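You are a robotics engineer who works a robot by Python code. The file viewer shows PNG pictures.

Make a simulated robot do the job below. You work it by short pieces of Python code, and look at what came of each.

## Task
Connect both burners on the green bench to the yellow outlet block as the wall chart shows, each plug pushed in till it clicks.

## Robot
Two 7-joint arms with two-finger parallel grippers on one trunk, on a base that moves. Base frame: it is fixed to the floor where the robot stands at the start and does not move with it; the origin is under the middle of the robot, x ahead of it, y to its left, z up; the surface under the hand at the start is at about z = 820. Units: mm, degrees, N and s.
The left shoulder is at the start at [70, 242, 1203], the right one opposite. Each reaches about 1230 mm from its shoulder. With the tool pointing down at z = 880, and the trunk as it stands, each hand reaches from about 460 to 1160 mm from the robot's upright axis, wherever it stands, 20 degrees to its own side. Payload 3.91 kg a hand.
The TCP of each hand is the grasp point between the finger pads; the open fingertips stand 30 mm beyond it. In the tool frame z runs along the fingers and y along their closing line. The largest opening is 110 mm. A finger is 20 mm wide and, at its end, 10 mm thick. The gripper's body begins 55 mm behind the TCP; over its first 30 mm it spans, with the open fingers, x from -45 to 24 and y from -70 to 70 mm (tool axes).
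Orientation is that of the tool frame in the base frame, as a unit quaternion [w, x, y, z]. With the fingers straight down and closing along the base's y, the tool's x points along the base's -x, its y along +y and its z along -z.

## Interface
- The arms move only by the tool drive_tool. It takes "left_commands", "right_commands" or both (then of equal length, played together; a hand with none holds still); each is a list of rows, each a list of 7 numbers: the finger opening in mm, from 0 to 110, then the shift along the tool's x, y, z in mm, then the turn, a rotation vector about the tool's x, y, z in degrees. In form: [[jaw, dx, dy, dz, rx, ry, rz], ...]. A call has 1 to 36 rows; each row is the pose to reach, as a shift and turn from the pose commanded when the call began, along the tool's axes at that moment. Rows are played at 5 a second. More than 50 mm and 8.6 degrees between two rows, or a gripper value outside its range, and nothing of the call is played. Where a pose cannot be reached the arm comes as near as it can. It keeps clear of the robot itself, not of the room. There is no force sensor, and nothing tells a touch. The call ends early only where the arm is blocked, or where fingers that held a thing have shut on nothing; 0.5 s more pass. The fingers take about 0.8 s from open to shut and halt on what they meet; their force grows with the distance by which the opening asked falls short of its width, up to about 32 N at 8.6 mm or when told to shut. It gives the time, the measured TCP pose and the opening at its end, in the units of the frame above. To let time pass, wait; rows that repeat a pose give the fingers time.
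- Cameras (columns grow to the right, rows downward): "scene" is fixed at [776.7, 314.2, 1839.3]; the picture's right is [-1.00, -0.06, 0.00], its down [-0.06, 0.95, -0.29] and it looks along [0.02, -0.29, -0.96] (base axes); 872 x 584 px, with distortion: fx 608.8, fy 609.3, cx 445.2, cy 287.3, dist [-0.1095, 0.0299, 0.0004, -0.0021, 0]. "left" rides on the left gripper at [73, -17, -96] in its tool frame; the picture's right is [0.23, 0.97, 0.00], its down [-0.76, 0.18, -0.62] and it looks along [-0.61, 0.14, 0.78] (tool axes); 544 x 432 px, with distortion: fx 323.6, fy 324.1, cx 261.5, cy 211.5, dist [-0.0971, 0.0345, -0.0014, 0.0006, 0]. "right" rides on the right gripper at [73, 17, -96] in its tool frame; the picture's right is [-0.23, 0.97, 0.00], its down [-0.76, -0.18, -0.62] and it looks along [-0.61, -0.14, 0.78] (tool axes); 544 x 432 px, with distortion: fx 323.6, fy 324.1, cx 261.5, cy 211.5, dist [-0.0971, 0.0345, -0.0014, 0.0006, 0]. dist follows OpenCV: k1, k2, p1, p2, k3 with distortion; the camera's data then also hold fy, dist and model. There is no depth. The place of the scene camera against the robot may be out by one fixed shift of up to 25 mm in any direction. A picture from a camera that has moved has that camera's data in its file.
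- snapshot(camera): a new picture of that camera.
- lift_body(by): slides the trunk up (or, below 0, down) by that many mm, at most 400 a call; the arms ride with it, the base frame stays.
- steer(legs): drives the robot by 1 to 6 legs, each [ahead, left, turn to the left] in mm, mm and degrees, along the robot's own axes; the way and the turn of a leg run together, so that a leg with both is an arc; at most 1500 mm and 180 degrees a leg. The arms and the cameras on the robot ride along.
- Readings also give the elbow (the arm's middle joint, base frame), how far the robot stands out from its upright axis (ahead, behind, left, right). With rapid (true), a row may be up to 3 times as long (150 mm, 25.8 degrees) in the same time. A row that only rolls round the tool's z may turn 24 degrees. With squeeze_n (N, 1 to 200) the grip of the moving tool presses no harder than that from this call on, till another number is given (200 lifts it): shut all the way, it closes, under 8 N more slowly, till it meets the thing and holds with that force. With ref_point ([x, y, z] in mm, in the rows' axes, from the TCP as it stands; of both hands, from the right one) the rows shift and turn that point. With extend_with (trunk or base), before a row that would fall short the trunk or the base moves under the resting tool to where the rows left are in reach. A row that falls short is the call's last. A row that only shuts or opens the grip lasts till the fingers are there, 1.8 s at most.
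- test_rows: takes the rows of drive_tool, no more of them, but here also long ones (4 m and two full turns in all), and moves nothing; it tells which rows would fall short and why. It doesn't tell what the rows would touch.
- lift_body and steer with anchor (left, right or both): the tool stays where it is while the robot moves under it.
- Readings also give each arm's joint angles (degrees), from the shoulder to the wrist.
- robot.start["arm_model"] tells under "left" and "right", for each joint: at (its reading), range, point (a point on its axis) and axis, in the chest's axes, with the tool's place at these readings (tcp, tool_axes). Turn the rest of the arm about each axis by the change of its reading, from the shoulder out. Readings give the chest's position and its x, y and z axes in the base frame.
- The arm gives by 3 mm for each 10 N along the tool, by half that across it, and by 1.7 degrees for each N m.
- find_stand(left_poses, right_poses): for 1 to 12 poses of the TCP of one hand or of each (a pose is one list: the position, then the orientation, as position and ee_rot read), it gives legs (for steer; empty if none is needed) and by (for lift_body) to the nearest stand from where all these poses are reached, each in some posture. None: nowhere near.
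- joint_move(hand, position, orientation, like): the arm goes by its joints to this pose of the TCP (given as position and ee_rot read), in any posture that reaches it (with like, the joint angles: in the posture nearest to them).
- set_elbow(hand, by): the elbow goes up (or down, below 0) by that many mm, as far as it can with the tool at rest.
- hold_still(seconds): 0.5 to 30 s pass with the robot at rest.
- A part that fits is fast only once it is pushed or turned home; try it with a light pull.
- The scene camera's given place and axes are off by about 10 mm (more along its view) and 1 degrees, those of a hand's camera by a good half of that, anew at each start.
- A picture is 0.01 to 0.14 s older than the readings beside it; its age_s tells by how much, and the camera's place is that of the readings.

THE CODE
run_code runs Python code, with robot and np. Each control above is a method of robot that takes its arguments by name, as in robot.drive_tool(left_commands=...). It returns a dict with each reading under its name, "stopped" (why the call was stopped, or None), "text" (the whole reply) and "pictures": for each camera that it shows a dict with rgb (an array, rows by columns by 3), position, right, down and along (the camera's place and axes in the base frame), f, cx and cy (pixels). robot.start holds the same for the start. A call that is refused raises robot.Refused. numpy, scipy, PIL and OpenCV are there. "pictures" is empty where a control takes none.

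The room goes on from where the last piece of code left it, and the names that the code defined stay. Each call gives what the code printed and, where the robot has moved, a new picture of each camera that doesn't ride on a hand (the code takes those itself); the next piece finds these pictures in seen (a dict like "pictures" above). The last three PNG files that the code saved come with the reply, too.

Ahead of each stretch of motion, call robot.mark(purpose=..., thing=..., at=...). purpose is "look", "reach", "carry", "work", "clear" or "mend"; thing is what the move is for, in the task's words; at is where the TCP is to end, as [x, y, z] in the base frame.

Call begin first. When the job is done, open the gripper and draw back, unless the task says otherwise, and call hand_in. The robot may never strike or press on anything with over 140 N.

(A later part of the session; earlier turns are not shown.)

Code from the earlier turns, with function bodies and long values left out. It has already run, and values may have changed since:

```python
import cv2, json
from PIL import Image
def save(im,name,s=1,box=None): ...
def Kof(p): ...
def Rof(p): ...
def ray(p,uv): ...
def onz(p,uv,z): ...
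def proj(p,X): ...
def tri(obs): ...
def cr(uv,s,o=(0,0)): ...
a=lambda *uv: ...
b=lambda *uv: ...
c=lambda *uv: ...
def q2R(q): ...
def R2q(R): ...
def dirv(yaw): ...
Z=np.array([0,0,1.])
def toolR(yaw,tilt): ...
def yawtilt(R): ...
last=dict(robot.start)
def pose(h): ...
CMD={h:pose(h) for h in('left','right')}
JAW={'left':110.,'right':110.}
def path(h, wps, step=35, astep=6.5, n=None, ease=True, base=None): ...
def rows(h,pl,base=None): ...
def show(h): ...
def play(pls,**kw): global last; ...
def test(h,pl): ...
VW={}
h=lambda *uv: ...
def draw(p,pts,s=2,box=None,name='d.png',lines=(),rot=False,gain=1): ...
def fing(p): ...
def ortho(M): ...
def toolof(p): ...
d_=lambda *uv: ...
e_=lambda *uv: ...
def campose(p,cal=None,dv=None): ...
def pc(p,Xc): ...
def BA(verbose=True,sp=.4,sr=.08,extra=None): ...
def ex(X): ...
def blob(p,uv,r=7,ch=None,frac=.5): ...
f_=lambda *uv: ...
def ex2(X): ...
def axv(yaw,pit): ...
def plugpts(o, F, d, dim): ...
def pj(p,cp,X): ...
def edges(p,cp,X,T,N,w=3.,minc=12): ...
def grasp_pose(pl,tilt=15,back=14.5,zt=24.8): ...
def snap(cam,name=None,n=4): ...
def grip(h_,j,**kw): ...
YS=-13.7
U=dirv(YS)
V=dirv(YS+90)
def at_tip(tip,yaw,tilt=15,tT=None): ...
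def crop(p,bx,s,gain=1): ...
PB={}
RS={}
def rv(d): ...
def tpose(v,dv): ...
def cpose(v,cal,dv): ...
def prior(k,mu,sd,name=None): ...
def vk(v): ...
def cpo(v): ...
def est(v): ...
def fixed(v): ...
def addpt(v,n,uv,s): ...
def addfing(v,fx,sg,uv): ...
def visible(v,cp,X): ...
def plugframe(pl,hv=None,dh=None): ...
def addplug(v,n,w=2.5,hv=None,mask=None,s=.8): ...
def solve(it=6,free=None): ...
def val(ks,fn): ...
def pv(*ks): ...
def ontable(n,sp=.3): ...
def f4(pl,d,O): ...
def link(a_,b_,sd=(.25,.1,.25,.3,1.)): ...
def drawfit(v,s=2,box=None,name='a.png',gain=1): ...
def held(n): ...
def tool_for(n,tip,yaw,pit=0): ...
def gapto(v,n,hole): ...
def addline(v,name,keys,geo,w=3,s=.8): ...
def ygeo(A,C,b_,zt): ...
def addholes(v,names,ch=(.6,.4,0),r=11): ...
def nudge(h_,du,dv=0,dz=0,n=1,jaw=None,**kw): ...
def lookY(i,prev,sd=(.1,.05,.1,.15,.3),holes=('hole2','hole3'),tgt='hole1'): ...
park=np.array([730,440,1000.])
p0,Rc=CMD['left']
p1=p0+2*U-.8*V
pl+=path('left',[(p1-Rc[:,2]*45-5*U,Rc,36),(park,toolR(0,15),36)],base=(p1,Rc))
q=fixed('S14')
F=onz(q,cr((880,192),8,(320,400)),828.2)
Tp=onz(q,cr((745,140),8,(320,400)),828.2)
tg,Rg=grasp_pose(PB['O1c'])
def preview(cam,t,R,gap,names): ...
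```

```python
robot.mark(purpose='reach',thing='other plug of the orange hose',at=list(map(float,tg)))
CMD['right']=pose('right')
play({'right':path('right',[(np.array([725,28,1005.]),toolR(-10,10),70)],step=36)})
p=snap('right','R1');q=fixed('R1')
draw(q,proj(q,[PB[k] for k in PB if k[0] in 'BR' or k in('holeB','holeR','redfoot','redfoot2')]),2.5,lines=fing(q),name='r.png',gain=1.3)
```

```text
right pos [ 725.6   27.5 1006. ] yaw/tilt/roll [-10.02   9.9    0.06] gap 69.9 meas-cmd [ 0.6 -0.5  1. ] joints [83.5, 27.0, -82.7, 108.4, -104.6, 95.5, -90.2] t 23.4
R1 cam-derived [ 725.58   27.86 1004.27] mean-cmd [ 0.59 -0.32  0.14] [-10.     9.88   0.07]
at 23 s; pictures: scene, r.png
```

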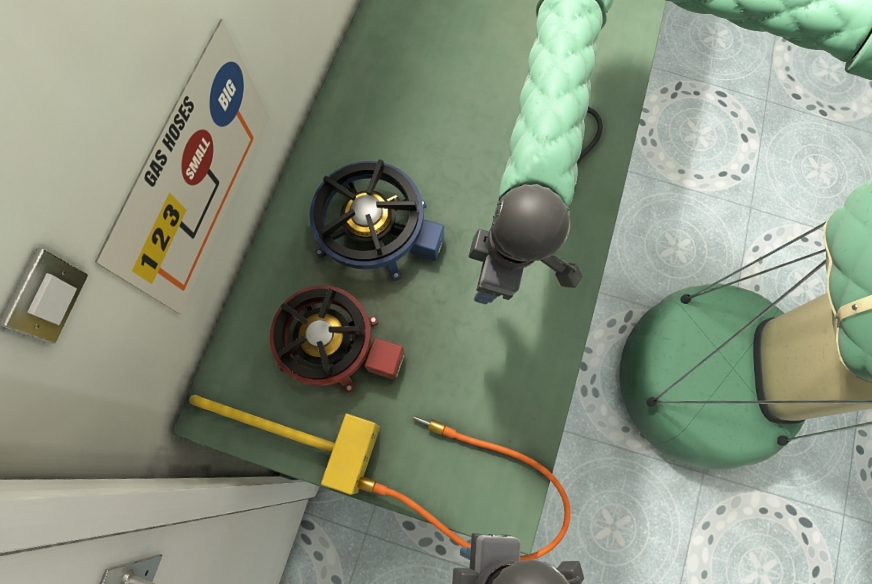

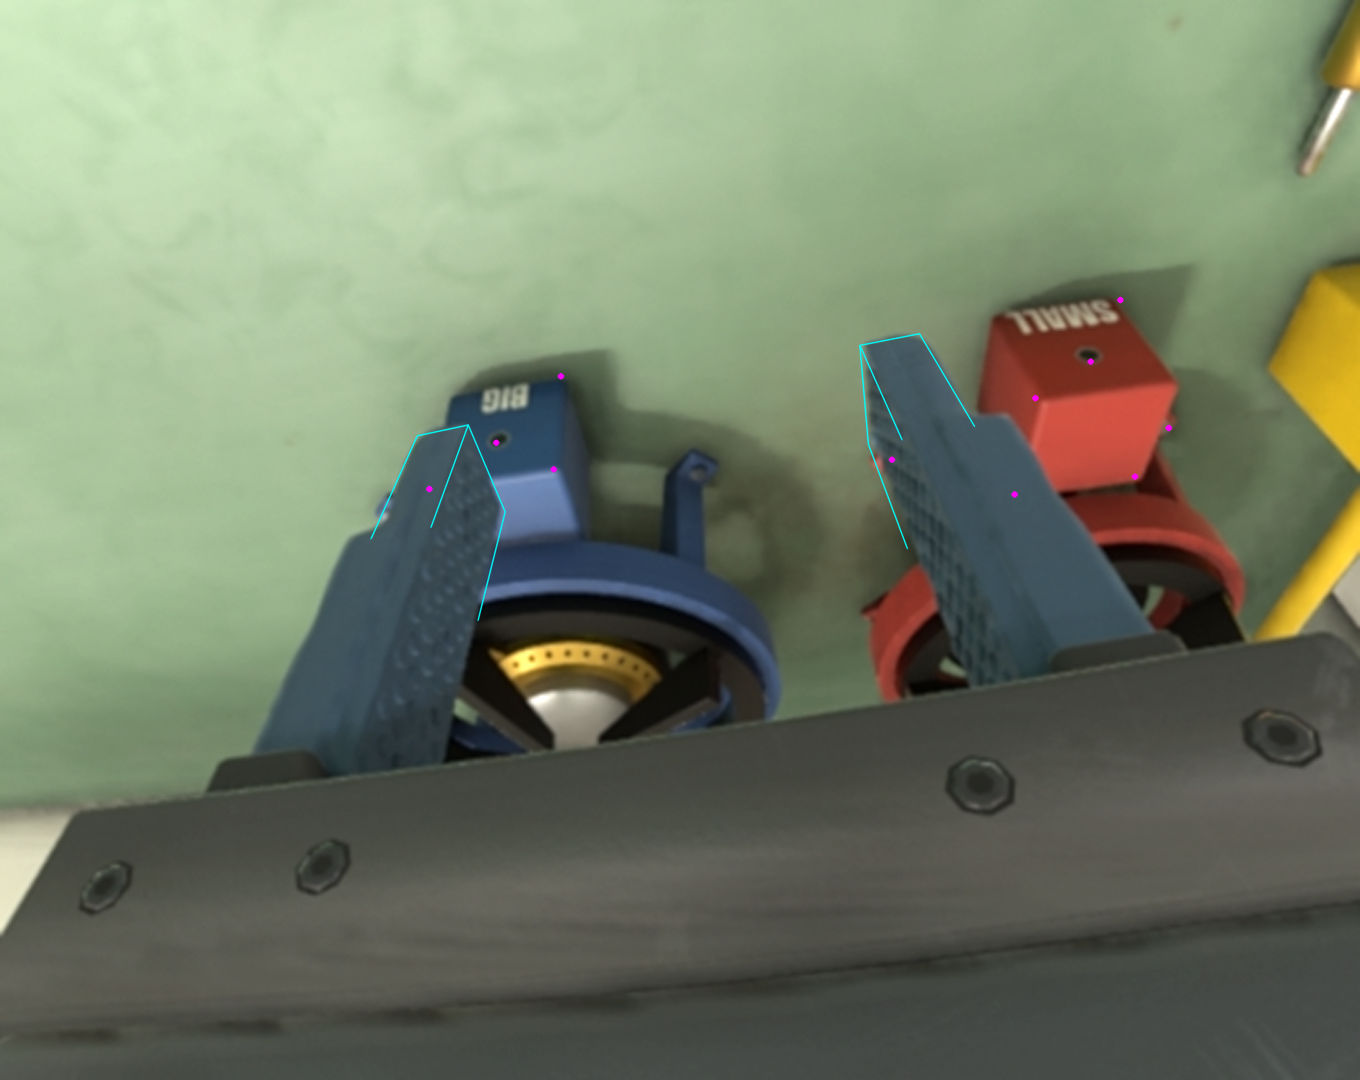

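```python
k_=lambda *uv: cr(uv,2.5)
CH={'holeB':(0,.4,.6),'holeR':(1,0,0)}
for v,n,uv,r_ in(('R1','holeB',k_(499,438),6),('R1','holeR',k_(1088,355),6),('R0','holeB',e_(272,222),3),('R0','holeR',e_(1288,262),3)):
    u,sz=blob(VW[v],uv,r_,ch=CH[n]);print(v,n,uv,u,sz);addpt(v,n,u,.25 if v=='R1' else .4)
addpt('R1','Bbot_fl',k_(563,379),1);addpt('R1','Btop_fl',k_(556,470),1);addpt('R1','Rbot_fl',k_(1119,298),1);addpt('R1','Rtop_fr',k_(1040,400),1);addpt('R1','Ytop_b3',k_(1269,369),1)
addfing('R1',10,-1,k_(467,423));addfing('R1',-10,-1,k_(505,510));addfing('R1',10,1,k_(862,344))
solve();addplug('R1','O1c',3);solve();pv('cright','holeB','holeR','O1c')
CMD['right']=est('R1');tg,Rg=grasp_pose(PB['O1c'])
play({'right':path('right',[(np.array([760,215,925.]),toolR(-17,14),45),(tg-Rg[:,2]*38,Rg,40)],step=32)})
p=snap('right','R2');q=fixed('R2')
draw(q,proj(q,[PB[k] for k in PB if k[0] in 'BR' or k[:4] in('hole','redf','Ybot','Ytop')]),2.5,lines=fing(q),name='r.png',gain=1.3)
```

```text
R1 holeB [199.3 174.9] [199.04 175.43] [3.45 5.95]
R1 holeR [434.9 141.7] [435.06 141.56] [3.83 7.04]
R0 holeB [354.92 106.58] [355.28 106.31] [2.3  3.55]
R0 holeR [524.25 113.25] [524.2  113.07] [1.77 4.16]
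cost 725.9 m 1862
cost 762.7 m 1889
cright [ 3.52 -4.14 -0.16 -0.49 -0.08 -0.56] [0.77 0.53 0.77 0.14 0.26 0.17]
holeB [807.87 -66.01 855.69] [1.01 0.66 1.34]
holeR [860.5  148.17 855.34] [1.54 0.79 1.75]
O1c [803.4  239.9  828.18 -19.39   0.24] [0.35 0.32 0.58 0.28 0.47]
right pos [773.6 250.2 887.9] yaw/tilt/roll [-19.29  15.04  -0.01] gap 41.7 meas-cmd [-0.79  0.09 -0.94] joints [79.6, 2.2, -90.4, 83.2, -115.5, 90.4, -79.2] t 26.2
R2 cam-derived [774.35 247.38 887.11] mean-cmd [-0.42 -1.32 -1.33] [-19.33  15.    -0.03]
at 26 s; pictures: scene, r.png
```

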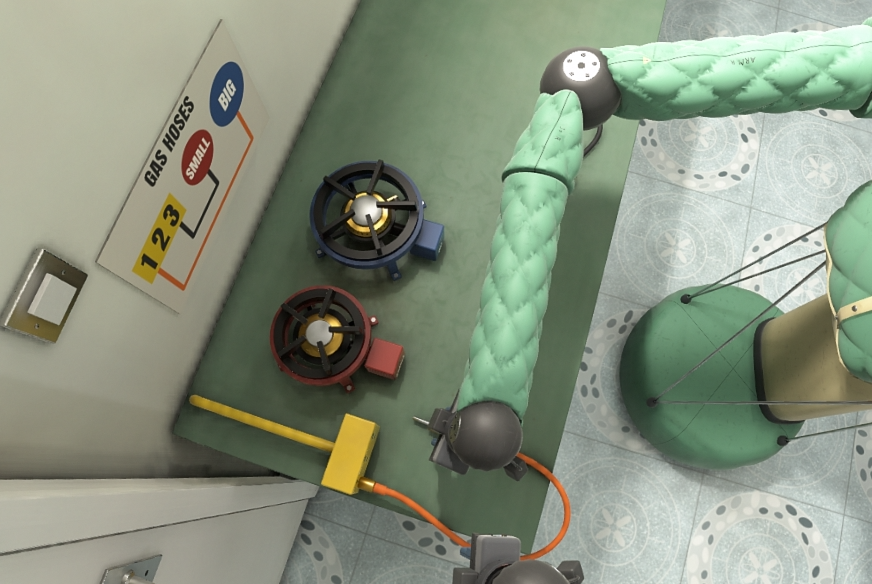

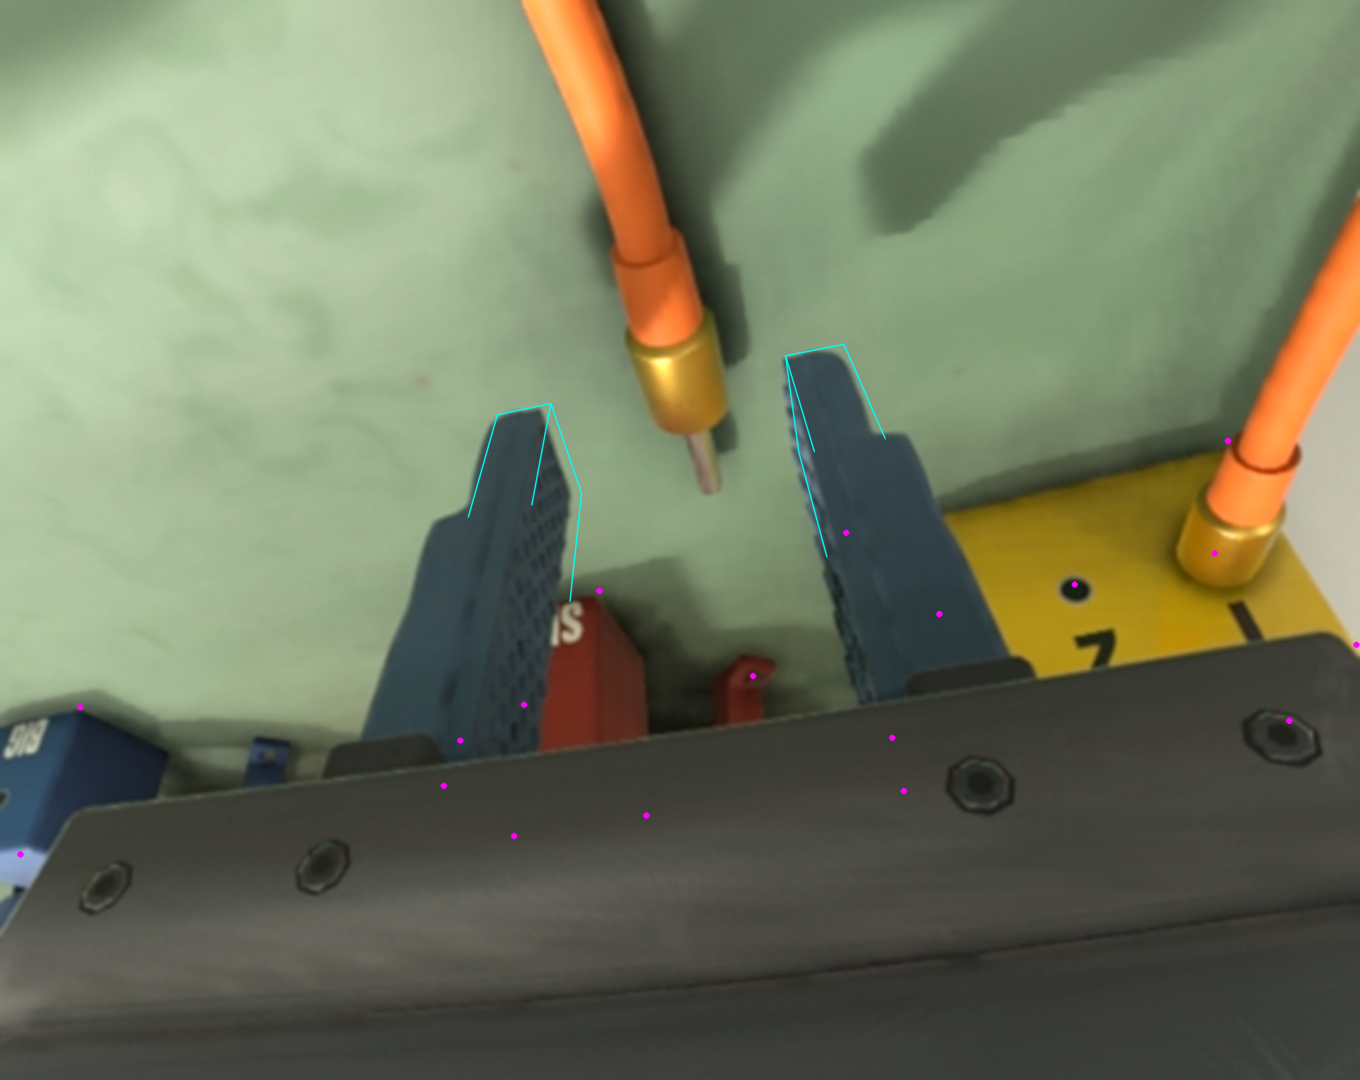

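```python
addholes('R2',['hole2']);addpt('R2','Rbot_fl',k_(598,596),1);addpt('R2','Bbot_fl',k_(82,711),1)
addfing('R2',10,-1,k_(543,408));addfing('R2',-10,-1,k_(572,492));addfing('R2',10,1,k_(783,358))
solve()
for w in(4,2): addplug('R2','O1c',w);solve()
pv('cright','fg','holeB','holeR','O1c','dR0','dR1','dR2','zt','dim')
def bigres(th=2):
    for k in RS:
        if k[0] in('pt','fg','z','prior'):
            r=RS[k][1](*[PB[x] for x in RS[k][0]])
            if np.abs(r).max()>th: print(k,r)
bigres()
drawfit('R2',6,(190,60,350,220))
```

```text
R2 hole2 [429.41 233.3 ] [429.65 235.49] [ 8.99 11.65]
cost 769.3 m 1907
cost 799.1 m 1976
cost 799.7 m 1978
cright [ 3.22 -4.23 -0.54 -0.51  0.07 -0.55] [0.54 0.39 0.73 0.11 0.2  0.12]
fg [-0.26  0.8  -0.08] [0.1  0.15 0.49]
holeB [807.62 -65.85 855.78] [0.95 0.61 1.26]
holeR [860.19 148.24 855.61] [1.43 0.78 1.63]
O1c [803.33 240.12 828.24 -18.97   0.37] [0.33 0.26 0.55 0.18 0.35]
dR0 [ 0.22 -0.19  0.09 -0.01 -0.02 -0.01] [0.49 0.51 0.52 0.06 0.06 0.06]
dR1 [-0.04  0.13  0.31  0.02 -0.01  0.01] [0.42 0.43 0.46 0.06 0.06 0.06]
dR2 [-0.73  0.16 -0.7  -0.01  0.04  0.01] [0.36 0.29 0.37 0.06 0.06 0.06]
zt [818.96] [0.55]
dim [ 2.56 30.01  9.33 24.28  7.24 22.  ] [0.04 0.16 0.04 0.11 0.03 0.01]
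('pt', 'L1', 'Ytop_b3') [-0.66 -2.74]
('pt', 'L5', 'hole3') [-2.67 -0.83]
('pt', 'R1', 'Rbot_fl') [-3.95 -0.16]
('pt', 'R1', 'Ytop_b3') [31.91 39.74]
at 26 s; pictures: a.png
```

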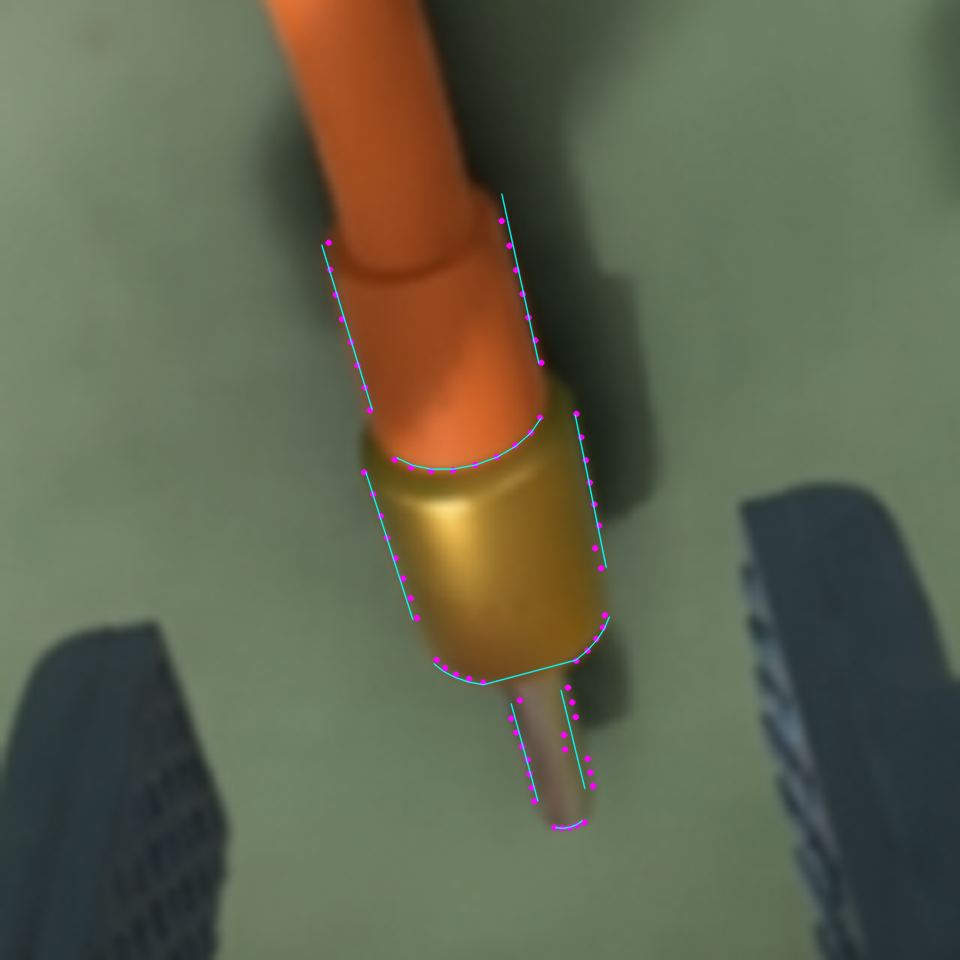

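```python
del RS['pt','R1','Ytop_b3'];solve()
tg,Rg=grasp_pose(PB['O1c'],zt=24.5);e0=est('R2');CMD['right']=((e0[0]+CMD['right'][0])/2,e0[1])
pl=path('right',[(tg,Rg,34)],step=13)+[(tg,Rg,34),(tg,Rg,0)]
play({'right':pl})
p=snap('right','R3')
t4,R4=est('R3');PB['G3']=np.r_[R4.T@(PB['O1c'][:3]-t4),0,-15.];print(PB['G3']);PB['G3'][1]=0
q=fixed('R3');draw(q,proj(q,[PB[k] for k in PB if k[0] in 'BR' or k[:4] in('hole','redf','Ybot','Ytop')]),2.5,lines=fing(q),name='r.png',gain=1.3)
```

```text
cost 725.5 m 1976
right pos [783.7 248.8 853.2] yaw/tilt/roll [-19.2   15.31  -0.21] gap 17.3 meas-cmd [0.11 1.89 1.32] joints [78.1, 1.8, -92.1, 80.7, -117.0, 87.9, -80.3] t 27.8
R3 cam-derived [783.91 247.52 852.88] mean-cmd [0.22 1.25 1.16] [-19.2   15.29  -0.21]
[-13.75  -1.1   29.51   0.   -15.  ]
at 28 s; pictures: scene, r.png
```

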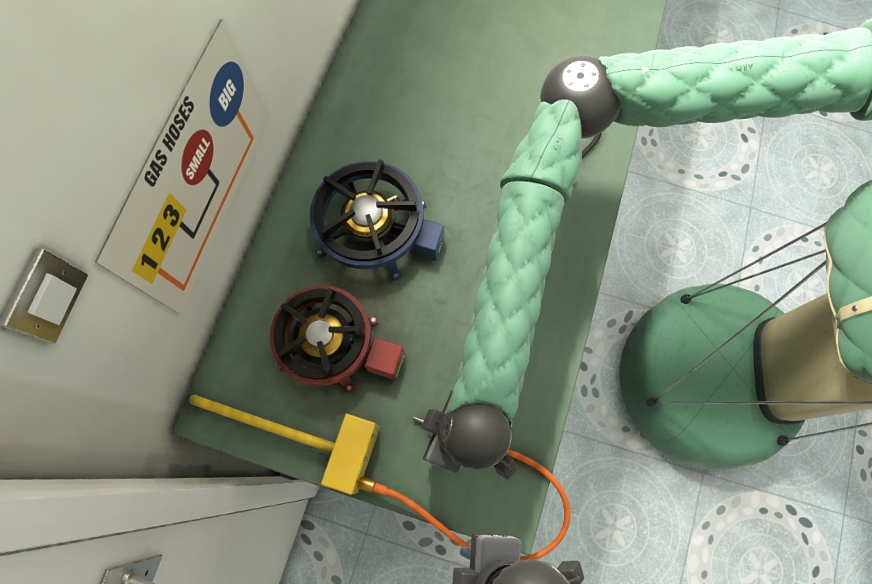

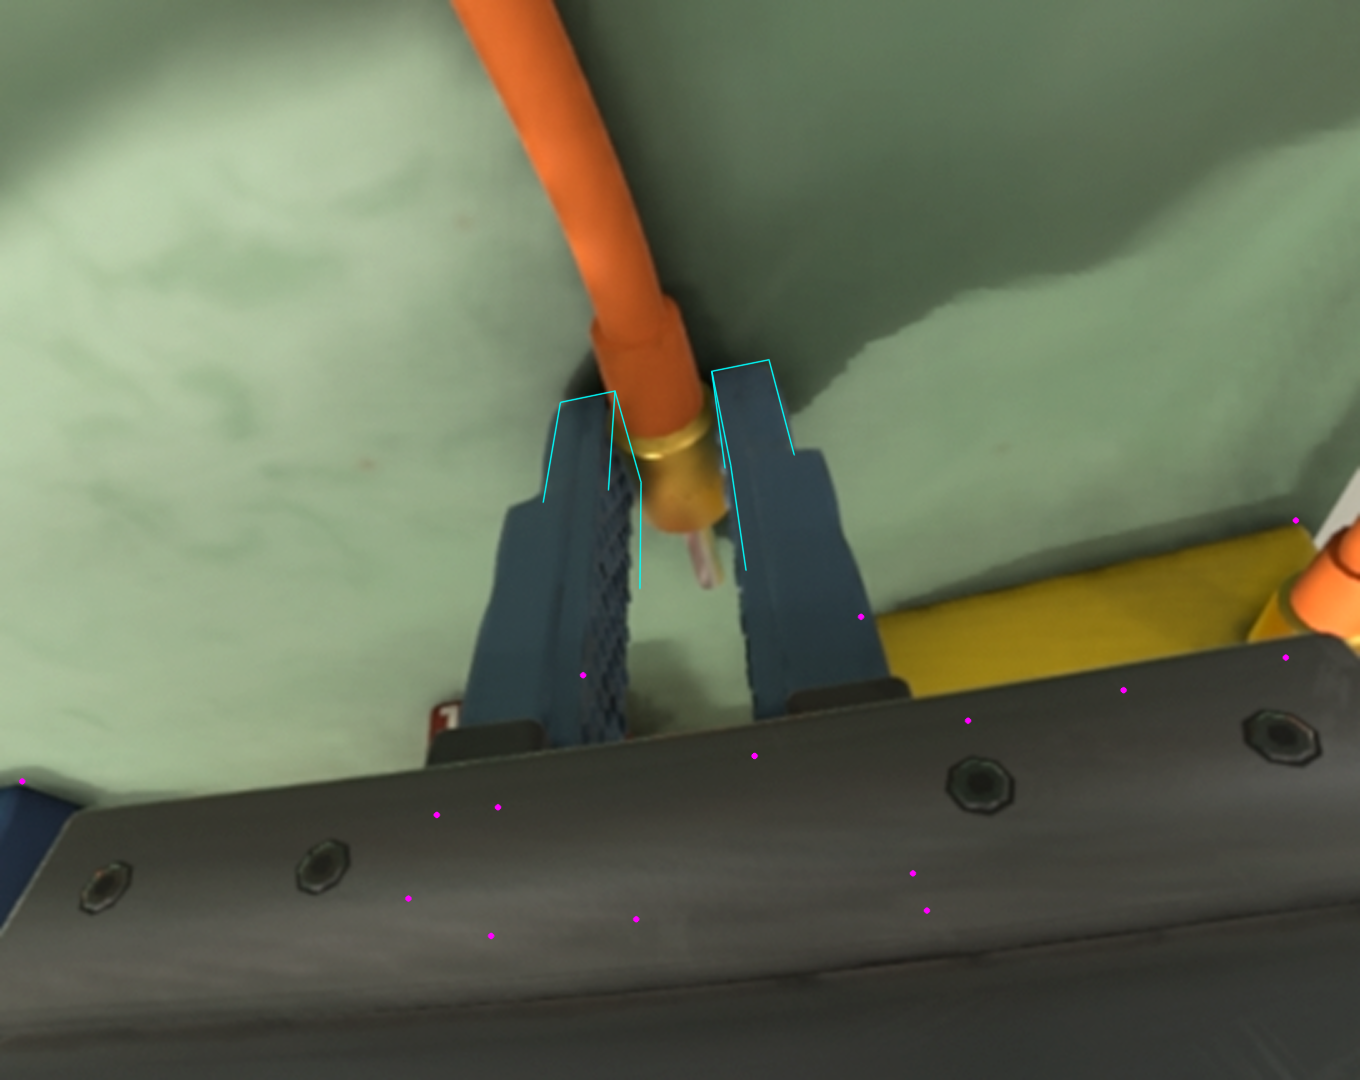

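```python
def addspot(n,obs):
    for v,uv in obs:
        p=VW[v];g=p['f32']@np.array([-1,1.,0]);g=cv2.GaussianBlur(g.astype(np.float32),(0,0),1.2)
        u,sz=blob(dict(f32=np.dstack([g]*3)),uv,8);X=onz(fixed(v),u,PB['zt'][0]);print(n,v,u-uv,X)
        PB.setdefault(n,X)
        if np.linalg.norm(X-PB[n])<5: addpt(v,n,u,.4)
    RS['z',n]=([n,'zt'],lambda X,z:(X[2]-z)/.1,False)
addspot('spA',[('R2',k_(515,165)),('R3',k_(463,222))]);addspot('spB',[('R2',k_(421,380)),('R3',k_(367,463)),('R1',k_(1176,22)),('L1',h(264,14))]);addspot('spC',[('R2',k_(958,370)),('R3',k_(1001,448)),('L6',h(338,160))])
def onbench(n,v,O):
    def f(pl,d,O):
        F,a_=plugframe(pl,v,d);return np.r_[(F[2]-O[2])/.25,(np.degrees(np.arcsin(a_[2]))-O[4])/.4,(F-O[:3])@dirv(O[3])/.3,pl[3]/.6]
    RS['bench',n]=([n,vk(v)[1],O],f,False)
onbench('G3','R3','O1c')
for w in(4,2): addplug('R3','G3',w,'R3');solve()
pv('G3','dR3','holeB')
CMD['right']=est('R3');p0,Rc=CMD['right']
pB,RB=tool_for('G3',PB['holeB']-36*U+2*V+Z*2,YS)
robot.mark(purpose='carry',thing='orange hose plug to the BIG burner',at=list(map(float,tool_for('G3',PB['holeB']-4*U,YS)[0])))
play({'right':path('right',[(p0+25*Z-15*V-4*U,Rc,0),(p0+40*Z-150*V-22*U,toolR(-22,15),0),(pB-16*U+22*V+4*Z,RB,0),(pB,RB,0)],step=26)})
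p=snap('right','R4');snap('scene','SR4');q=fixed('R4')
draw(q,proj(q,[PB[k] for k in PB if k[0] in 'BR' or k[:4] in('hole','redf','Ybot','Ytop')]),2.5,name='r.png',gain=1.3)
```

```text
spA R2 [-0.09  0.05] [740.36 240.13 818.94]
spA R3 [0.5  0.24] [740.63 240.2  818.94]
spB R2 [-0.02 -0.1 ] [768.94 189.44 818.94]
spB R3 [-0.24  0.15] [769.5  189.12 818.94]
spB R1 [-0.36  0.25] [770.12 191.09 818.94]
spB L1 [0.54 0.33] [768.54 190.33 818.94]
spC R2 [0.22 0.99] [839.72 296.03 818.94]
spC R3 [0.6  0.92] [840.73 296.95 818.94]
spC L6 [-0.24  1.01] [839.13 296.18 818.94]
cost 773.7 m 2059
cost 775.4 m 2060
G3 [-13.59  -0.26  28.63   0.21 -15.06] [0.38 0.17 0.64 0.19 0.34]
dR3 [ 0.05 -0.29 -0.61  0.    0.   -0.01] [0.31 0.29 0.33 0.06 0.06 0.06]
holeB [807.22 -65.69 855.17] [0.91 0.59 1.24]
right pos [723.5 -42.2 880.7] yaw/tilt/roll [-13.78  15.15   0.1 ] gap 0.0 meas-cmd [-0.18  0.73 -0.58] joints [78.8, 34.0, -91.6, 111.9, -117.2, 86.5, -86.8] t 31.5
R4 cam-derived [725.74 -42.74 880.64] mean-cmd [ 0.93  0.46 -0.61] [-13.75  15.15   0.14]
at 31 s; pictures: scene, r.png
```

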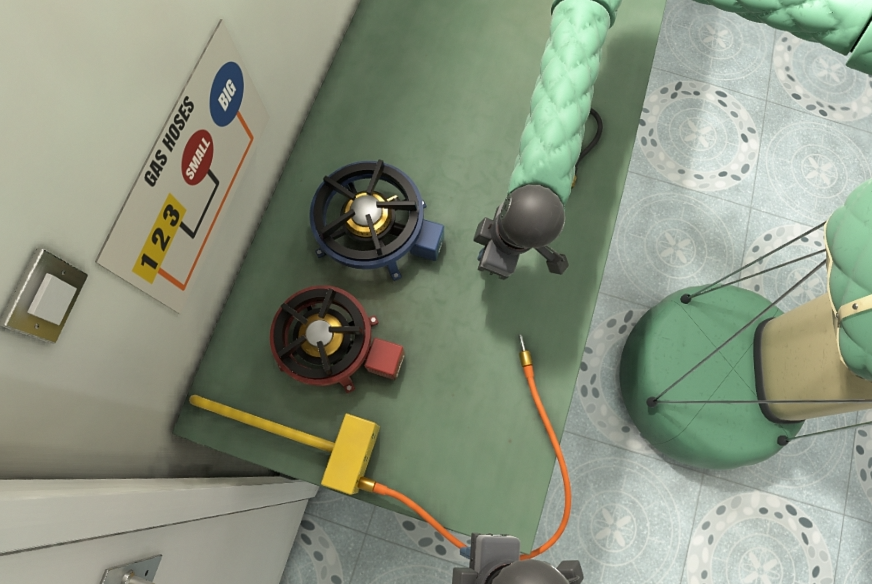

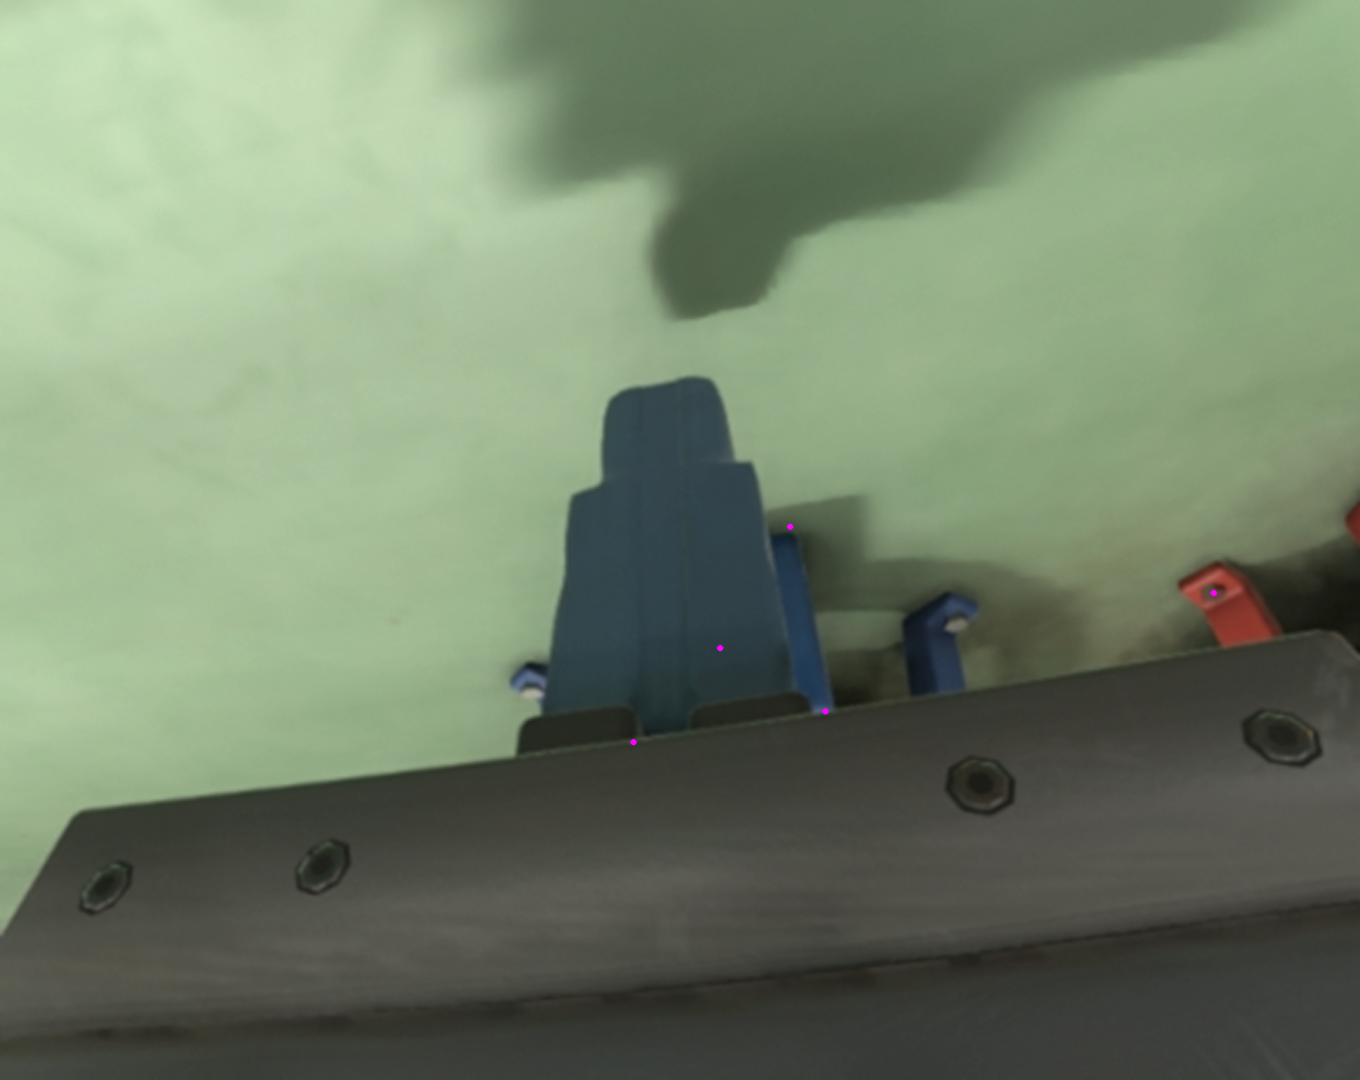

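```python
print(last['text'])
snap('left','L15')
Image.fromarray(np.hstack([crop(VW['S14'],(430,400,600,584),5,1.2),crop(VW['SR4'],(430,400,600,584),5,1.2)])).save('a.png')
Image.fromarray(np.hstack([crop(VW['L14'],(0,0,320,260),2.5,1.2),crop(VW['L15'],(0,0,320,260),2.5,1.2)])).save('b.png')
Image.fromarray(np.hstack([crop(VW[k],(480,420,620,584),4,1.2) for k in('S6','S8','S13')])).save('c.png')
```

```text
clock: 31.5
left_position: [730.6, 438.8, 999.9]
left_ee_rot: [0.133, 0.003, 0.991, 0.0]
left_finger_gap: 35.6
left_joint angles: [73.4, 70.9, -71.8, 114.0, 75.4, -82.8, 41.9]
left_elbow: [273.8, 741.9, 1156.2]
right_position: [723.5, -42.2, 880.7]
right_ee_rot: [0.131, 0.119, 0.984, -0.015]
right_finger_gap: 0.0
right_joint angles: [78.8, 34.0, -91.6, 111.9, -117.2, 86.5, -86.8]
right_elbow: [531.0, -515.8, 1112.8]
right joints allow a turn about the tool's z of: [280.0, -90.0]
trunk travel left (down, up): [-648.0, 292.0]
robot x, y, heading: [0.6, -0.1, -0.1]
stands out: [758.0, 270.0, 834.0, 589.0]
chest position: [11.6, 2.9, 1201.9]
chest axes: [[1.0, 0.0001, -0.009], [-0.0001, 1.0, -0.0023], [0.009, 0.0023, 1.0]]
L15 cam-derived [730.38 437.91 999.25] mean-cmd [ 0.49 -1.64 -0.42] [-0.4  15.25  0.06]
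at 31 s; pictures: a.png, b.png, c.png
```

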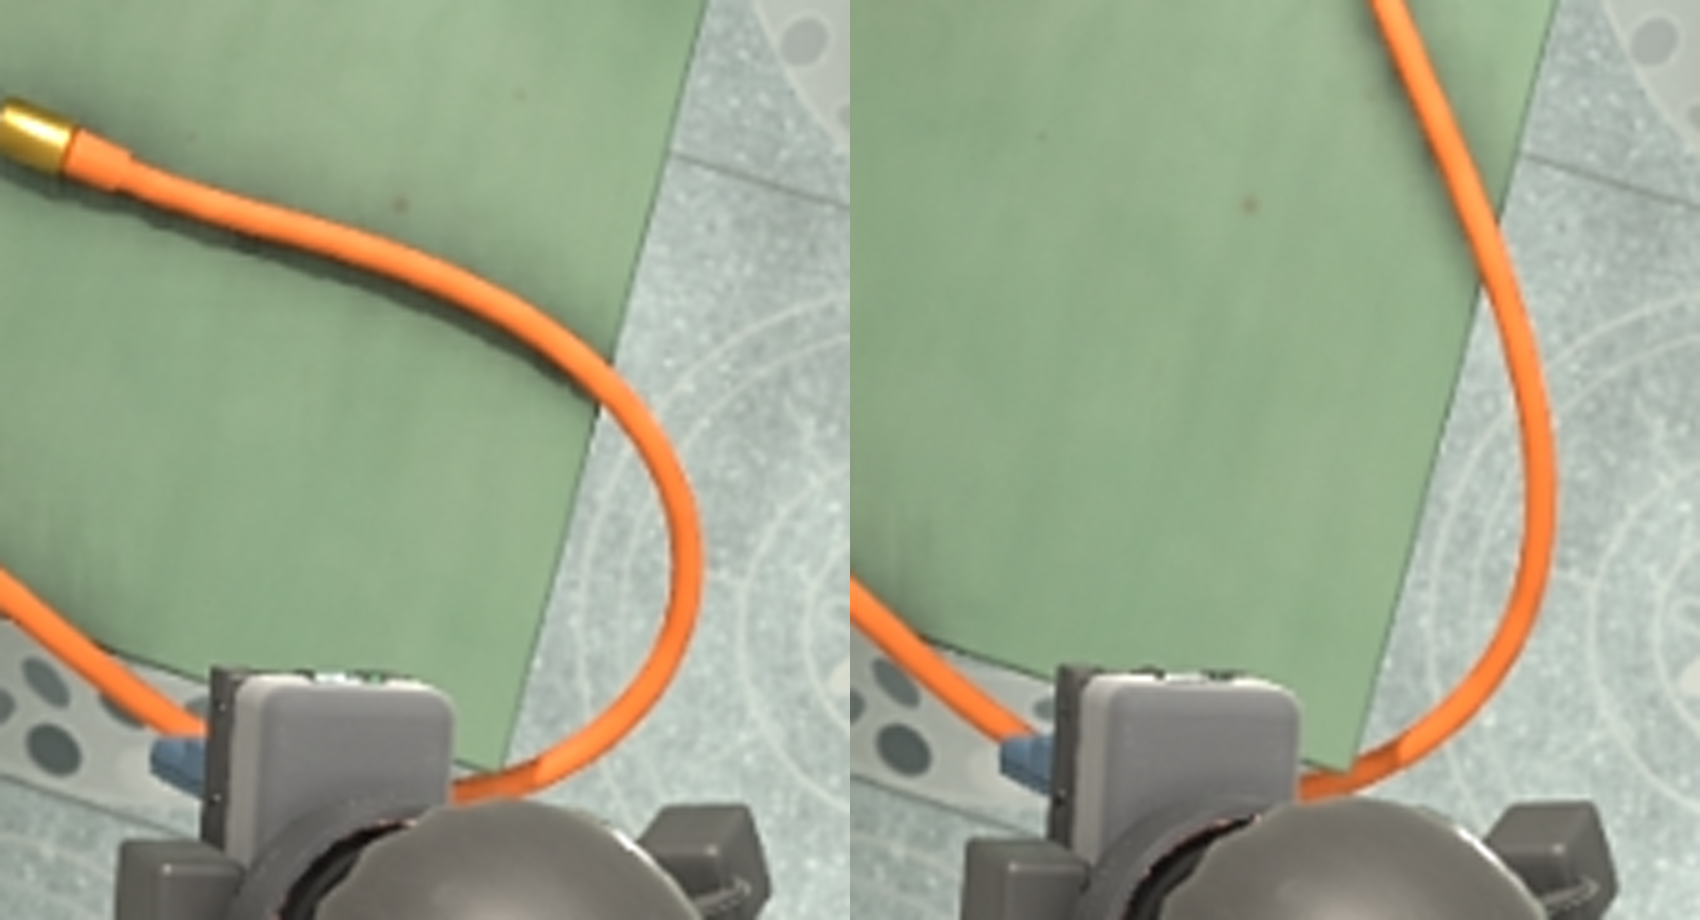

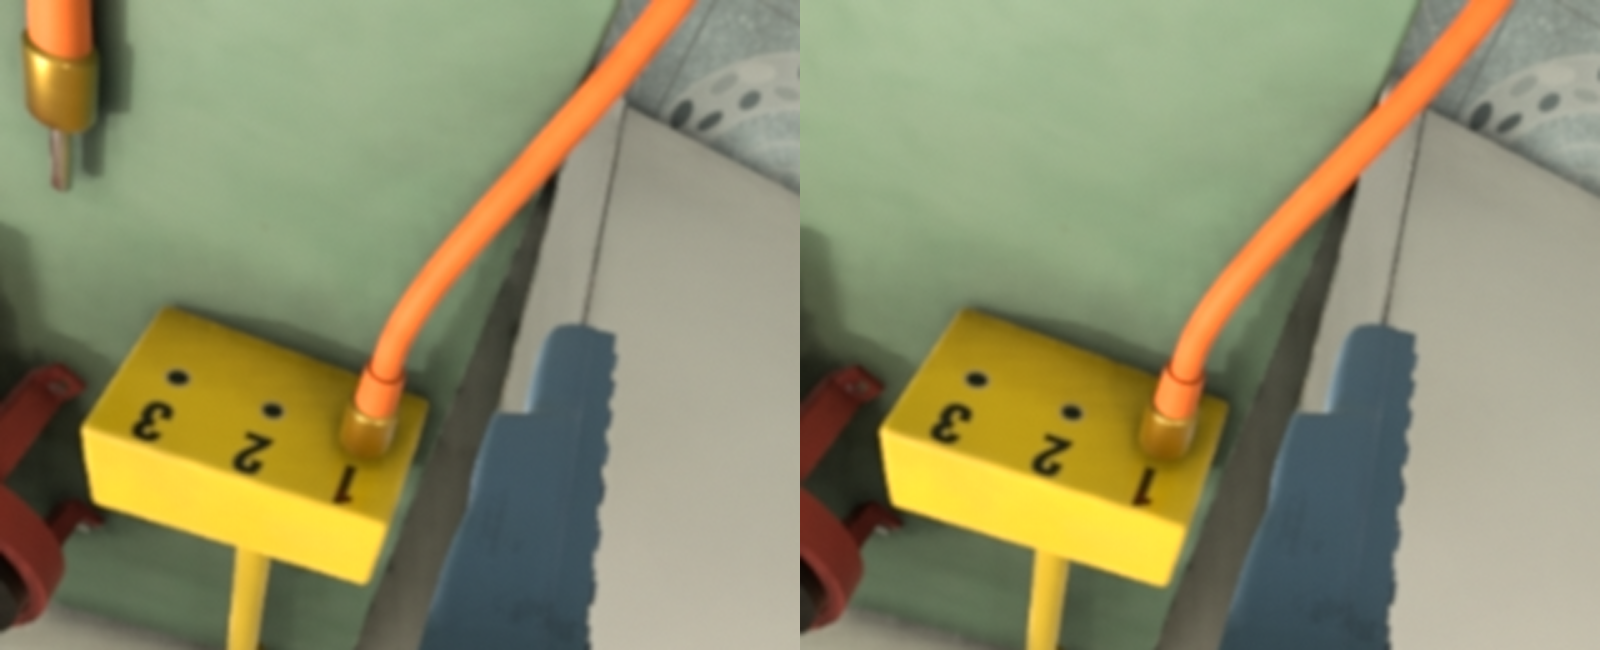

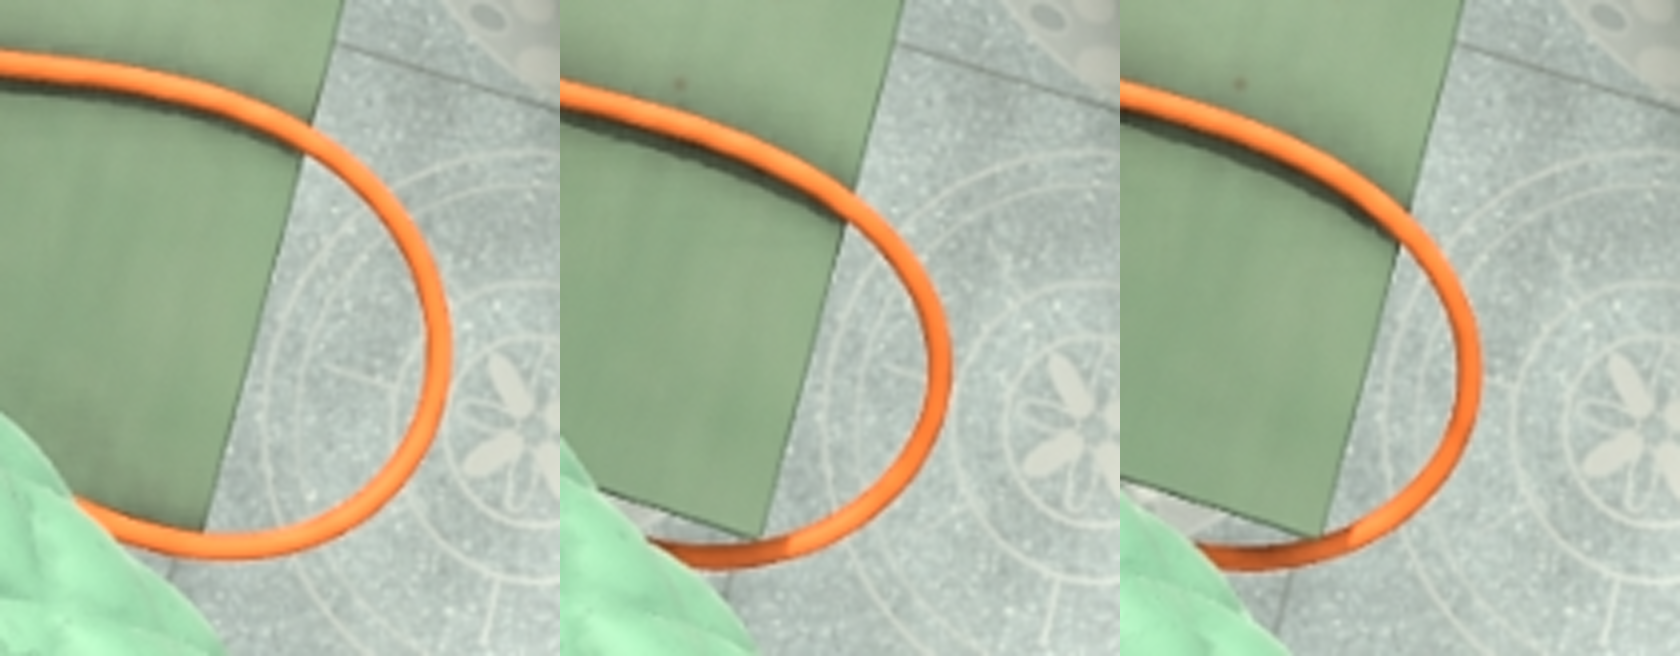

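```python
q=fixed('SR4');F=onz(q,(524.5,351),828.2);Tp=onz(q,(520,335),828.2)
PB['O1d']=np.r_[F,np.degrees(np.arctan2(*(Tp-F)[1::-1])),0];ontable('O1d',1.5)
for w in(2.5,1.6): addplug('SR4','O1d',w);solve()
pv('O1d');drawfit('SR4',9,(495,325,555,395),'b.png')
tg,Rg=grasp_pose(PB['O1d'],zt=24.3);CMD['right']=est('R4');p0,Rc=CMD['right']
pl=path('right',[((p0+tg)/2+Z*45,toolR((PB['O1d'][3]+YS)/2,15),36),(tg-Rg[:,2]*38,Rg,40)],step=30)
test('right',pl)
robot.mark(purpose='mend',thing='pick up the slipped plug of the orange hose',at=list(map(float,tg)))
play({'right':pl})
p=snap('right','R5')
for w in(6,4,2): addplug('R5','O1d',w);solve()
pv('O1d','dR5');drawfit('R5',2.5,None,'r.png',1.3)
```

```text
cost 808.9 m 2118
cost 797.3 m 2129
O1d [653.45 110.81 828.58 -75.04  -0.31] [0.66 0.67 0.54 0.63 1.42]
every row is in reach
right pos [642.5 139.7 889.7] yaw/tilt/roll [-75.23  15.01   0.1 ] gap 38.6 meas-cmd [-3.05 -0.69  0.94] joints [83.9, 11.4, -96.7, 103.0, -101.6, 98.1, -12.5] t 34.4
R5 cam-derived [643.46 139.53 888.74] mean-cmd [-2.57 -0.77  0.46] [-75.18  15.04   0.12]
cost 855.3 m 2198
cost 839.3 m 2206
cost 825.7 m 2200
O1d [653.51 110.96 828.51 -75.07  -0.75] [0.44 0.54 0.52 0.23 0.52]
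dR5 [-0.02 -0.06  0.33 -0.   -0.   -0.  ] [0.42 0.47 0.44 0.06 0.06 0.06]
at 34 s; pictures: scene, b.png, r.png
```

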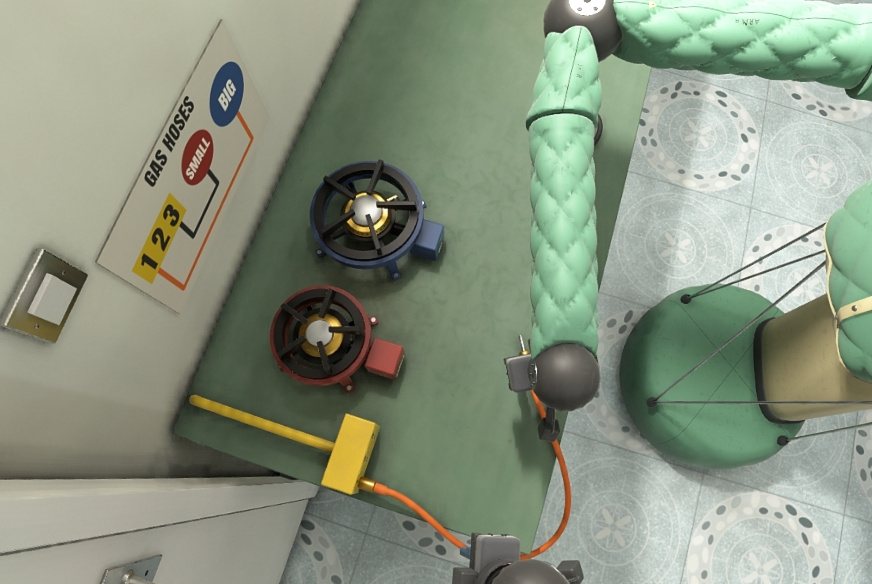

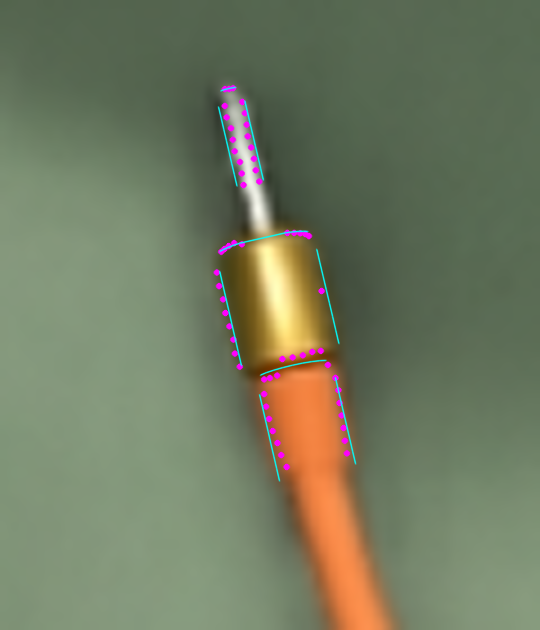

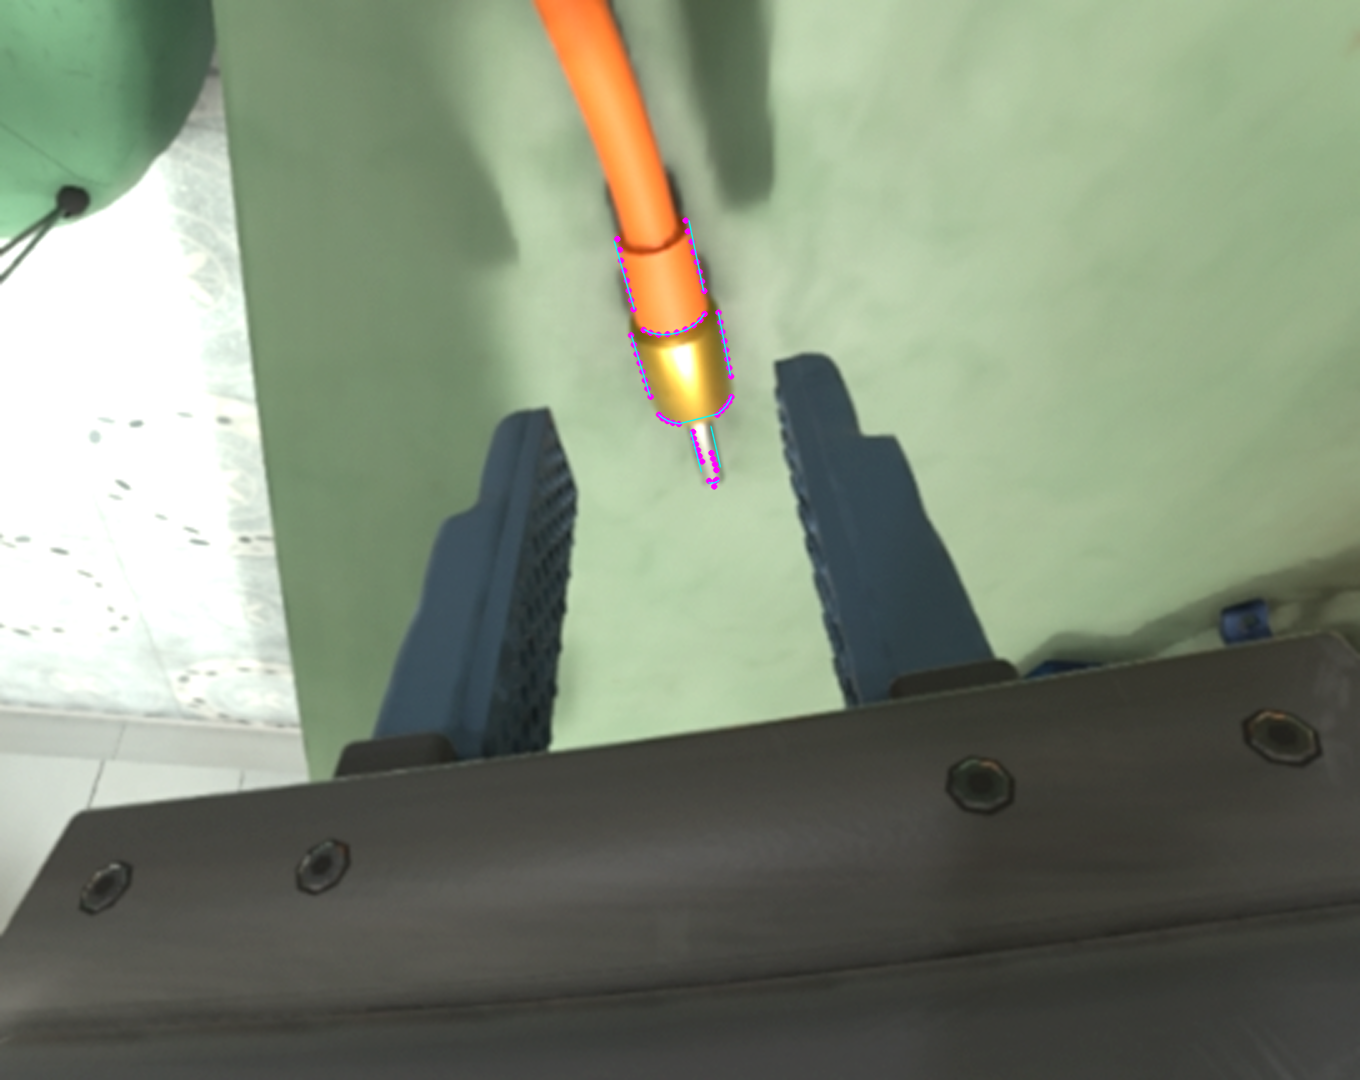

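```python
tg,Rg=grasp_pose(PB['O1d'],zt=24.1,back=14);e0=est('R5');CMD['right']=(e0[0],e0[1])
play({'right':path('right',[(tg,Rg,34)],step=13)+[(tg,Rg,34),(tg,Rg,0)]})
p=snap('right','R6')
t4,R4=est('R6');PB['G6']=np.r_[R4.T@(PB['O1d'][:3]-t4),0,-15.];print(PB['G6']);PB['G6'][1]=0
onbench('G6','R6','O1d')
for w in(4,2): addplug('R6','G6',w,'R6');solve()
pv('G6')
if last['right_finger_gap']>15:
    top=np.array([630,195,1085.])
    robot.mark(purpose='mend',thing='lift the orange hose off the bench corner',at=list(top))
    play({'right':path('right',[(np.array([640,152,950.]),Rg,0),(top,toolR(-70,20),0)],step=26)})
    snap('right','R7');snap('scene','SR7');snap('left','L16')
    Image.fromarray(crop(VW['SR7'],(430,400,660,584),5,1.2)).save('a.png')
    Image.fromarray(np.hstack([crop(VW['L16'],(0,0,544,432),1.5,1.2),crop(VW['R7'],(0,0,544,432),1.5,1.2)])).save('b.png')
```

```text
right pos [648.4 131.9 851.9] yaw/tilt/roll [-75.04  14.64  -0.2 ] gap 17.6 meas-cmd [0.1  1.39 0.11] joints [81.9, 12.2, -98.4, 101.9, -103.8, 95.8, -13.8] t 36.0
R6 cam-derived [650.87 130.03 850.79] mean-cmd [ 1.34  0.45 -0.45] [-74.99  14.66  -0.21]
[-13.89  -1.35  27.24   0.   -15.  ]
cost 876.9 m 2262
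cost 845.6 m 2256
G6 [-13.53   0.08  27.39   0.77 -14.67] [0.47 0.17 0.7  0.19 0.4 ]
right pos [ 630.6  196.1 1086.3] yaw/tilt/roll [-69.9   19.78  -0.37] gap 17.5 meas-cmd [0.6 1.1 1.3] joints [107.1, 4.0, -99.7, 100.1, -80.2, 97.9, -16.7] t 39.0
R7 cam-derived [ 632.47  194.12 1084.82] mean-cmd [1.54 0.11 0.56] [-69.87  19.76  -0.42]
L16 cam-derived [730.77 437.91 999.24] mean-cmd [ 0.79 -1.64 -0.43] [-0.41 15.25  0.06]
at 39 s; pictures: scene, a.png, b.png
```

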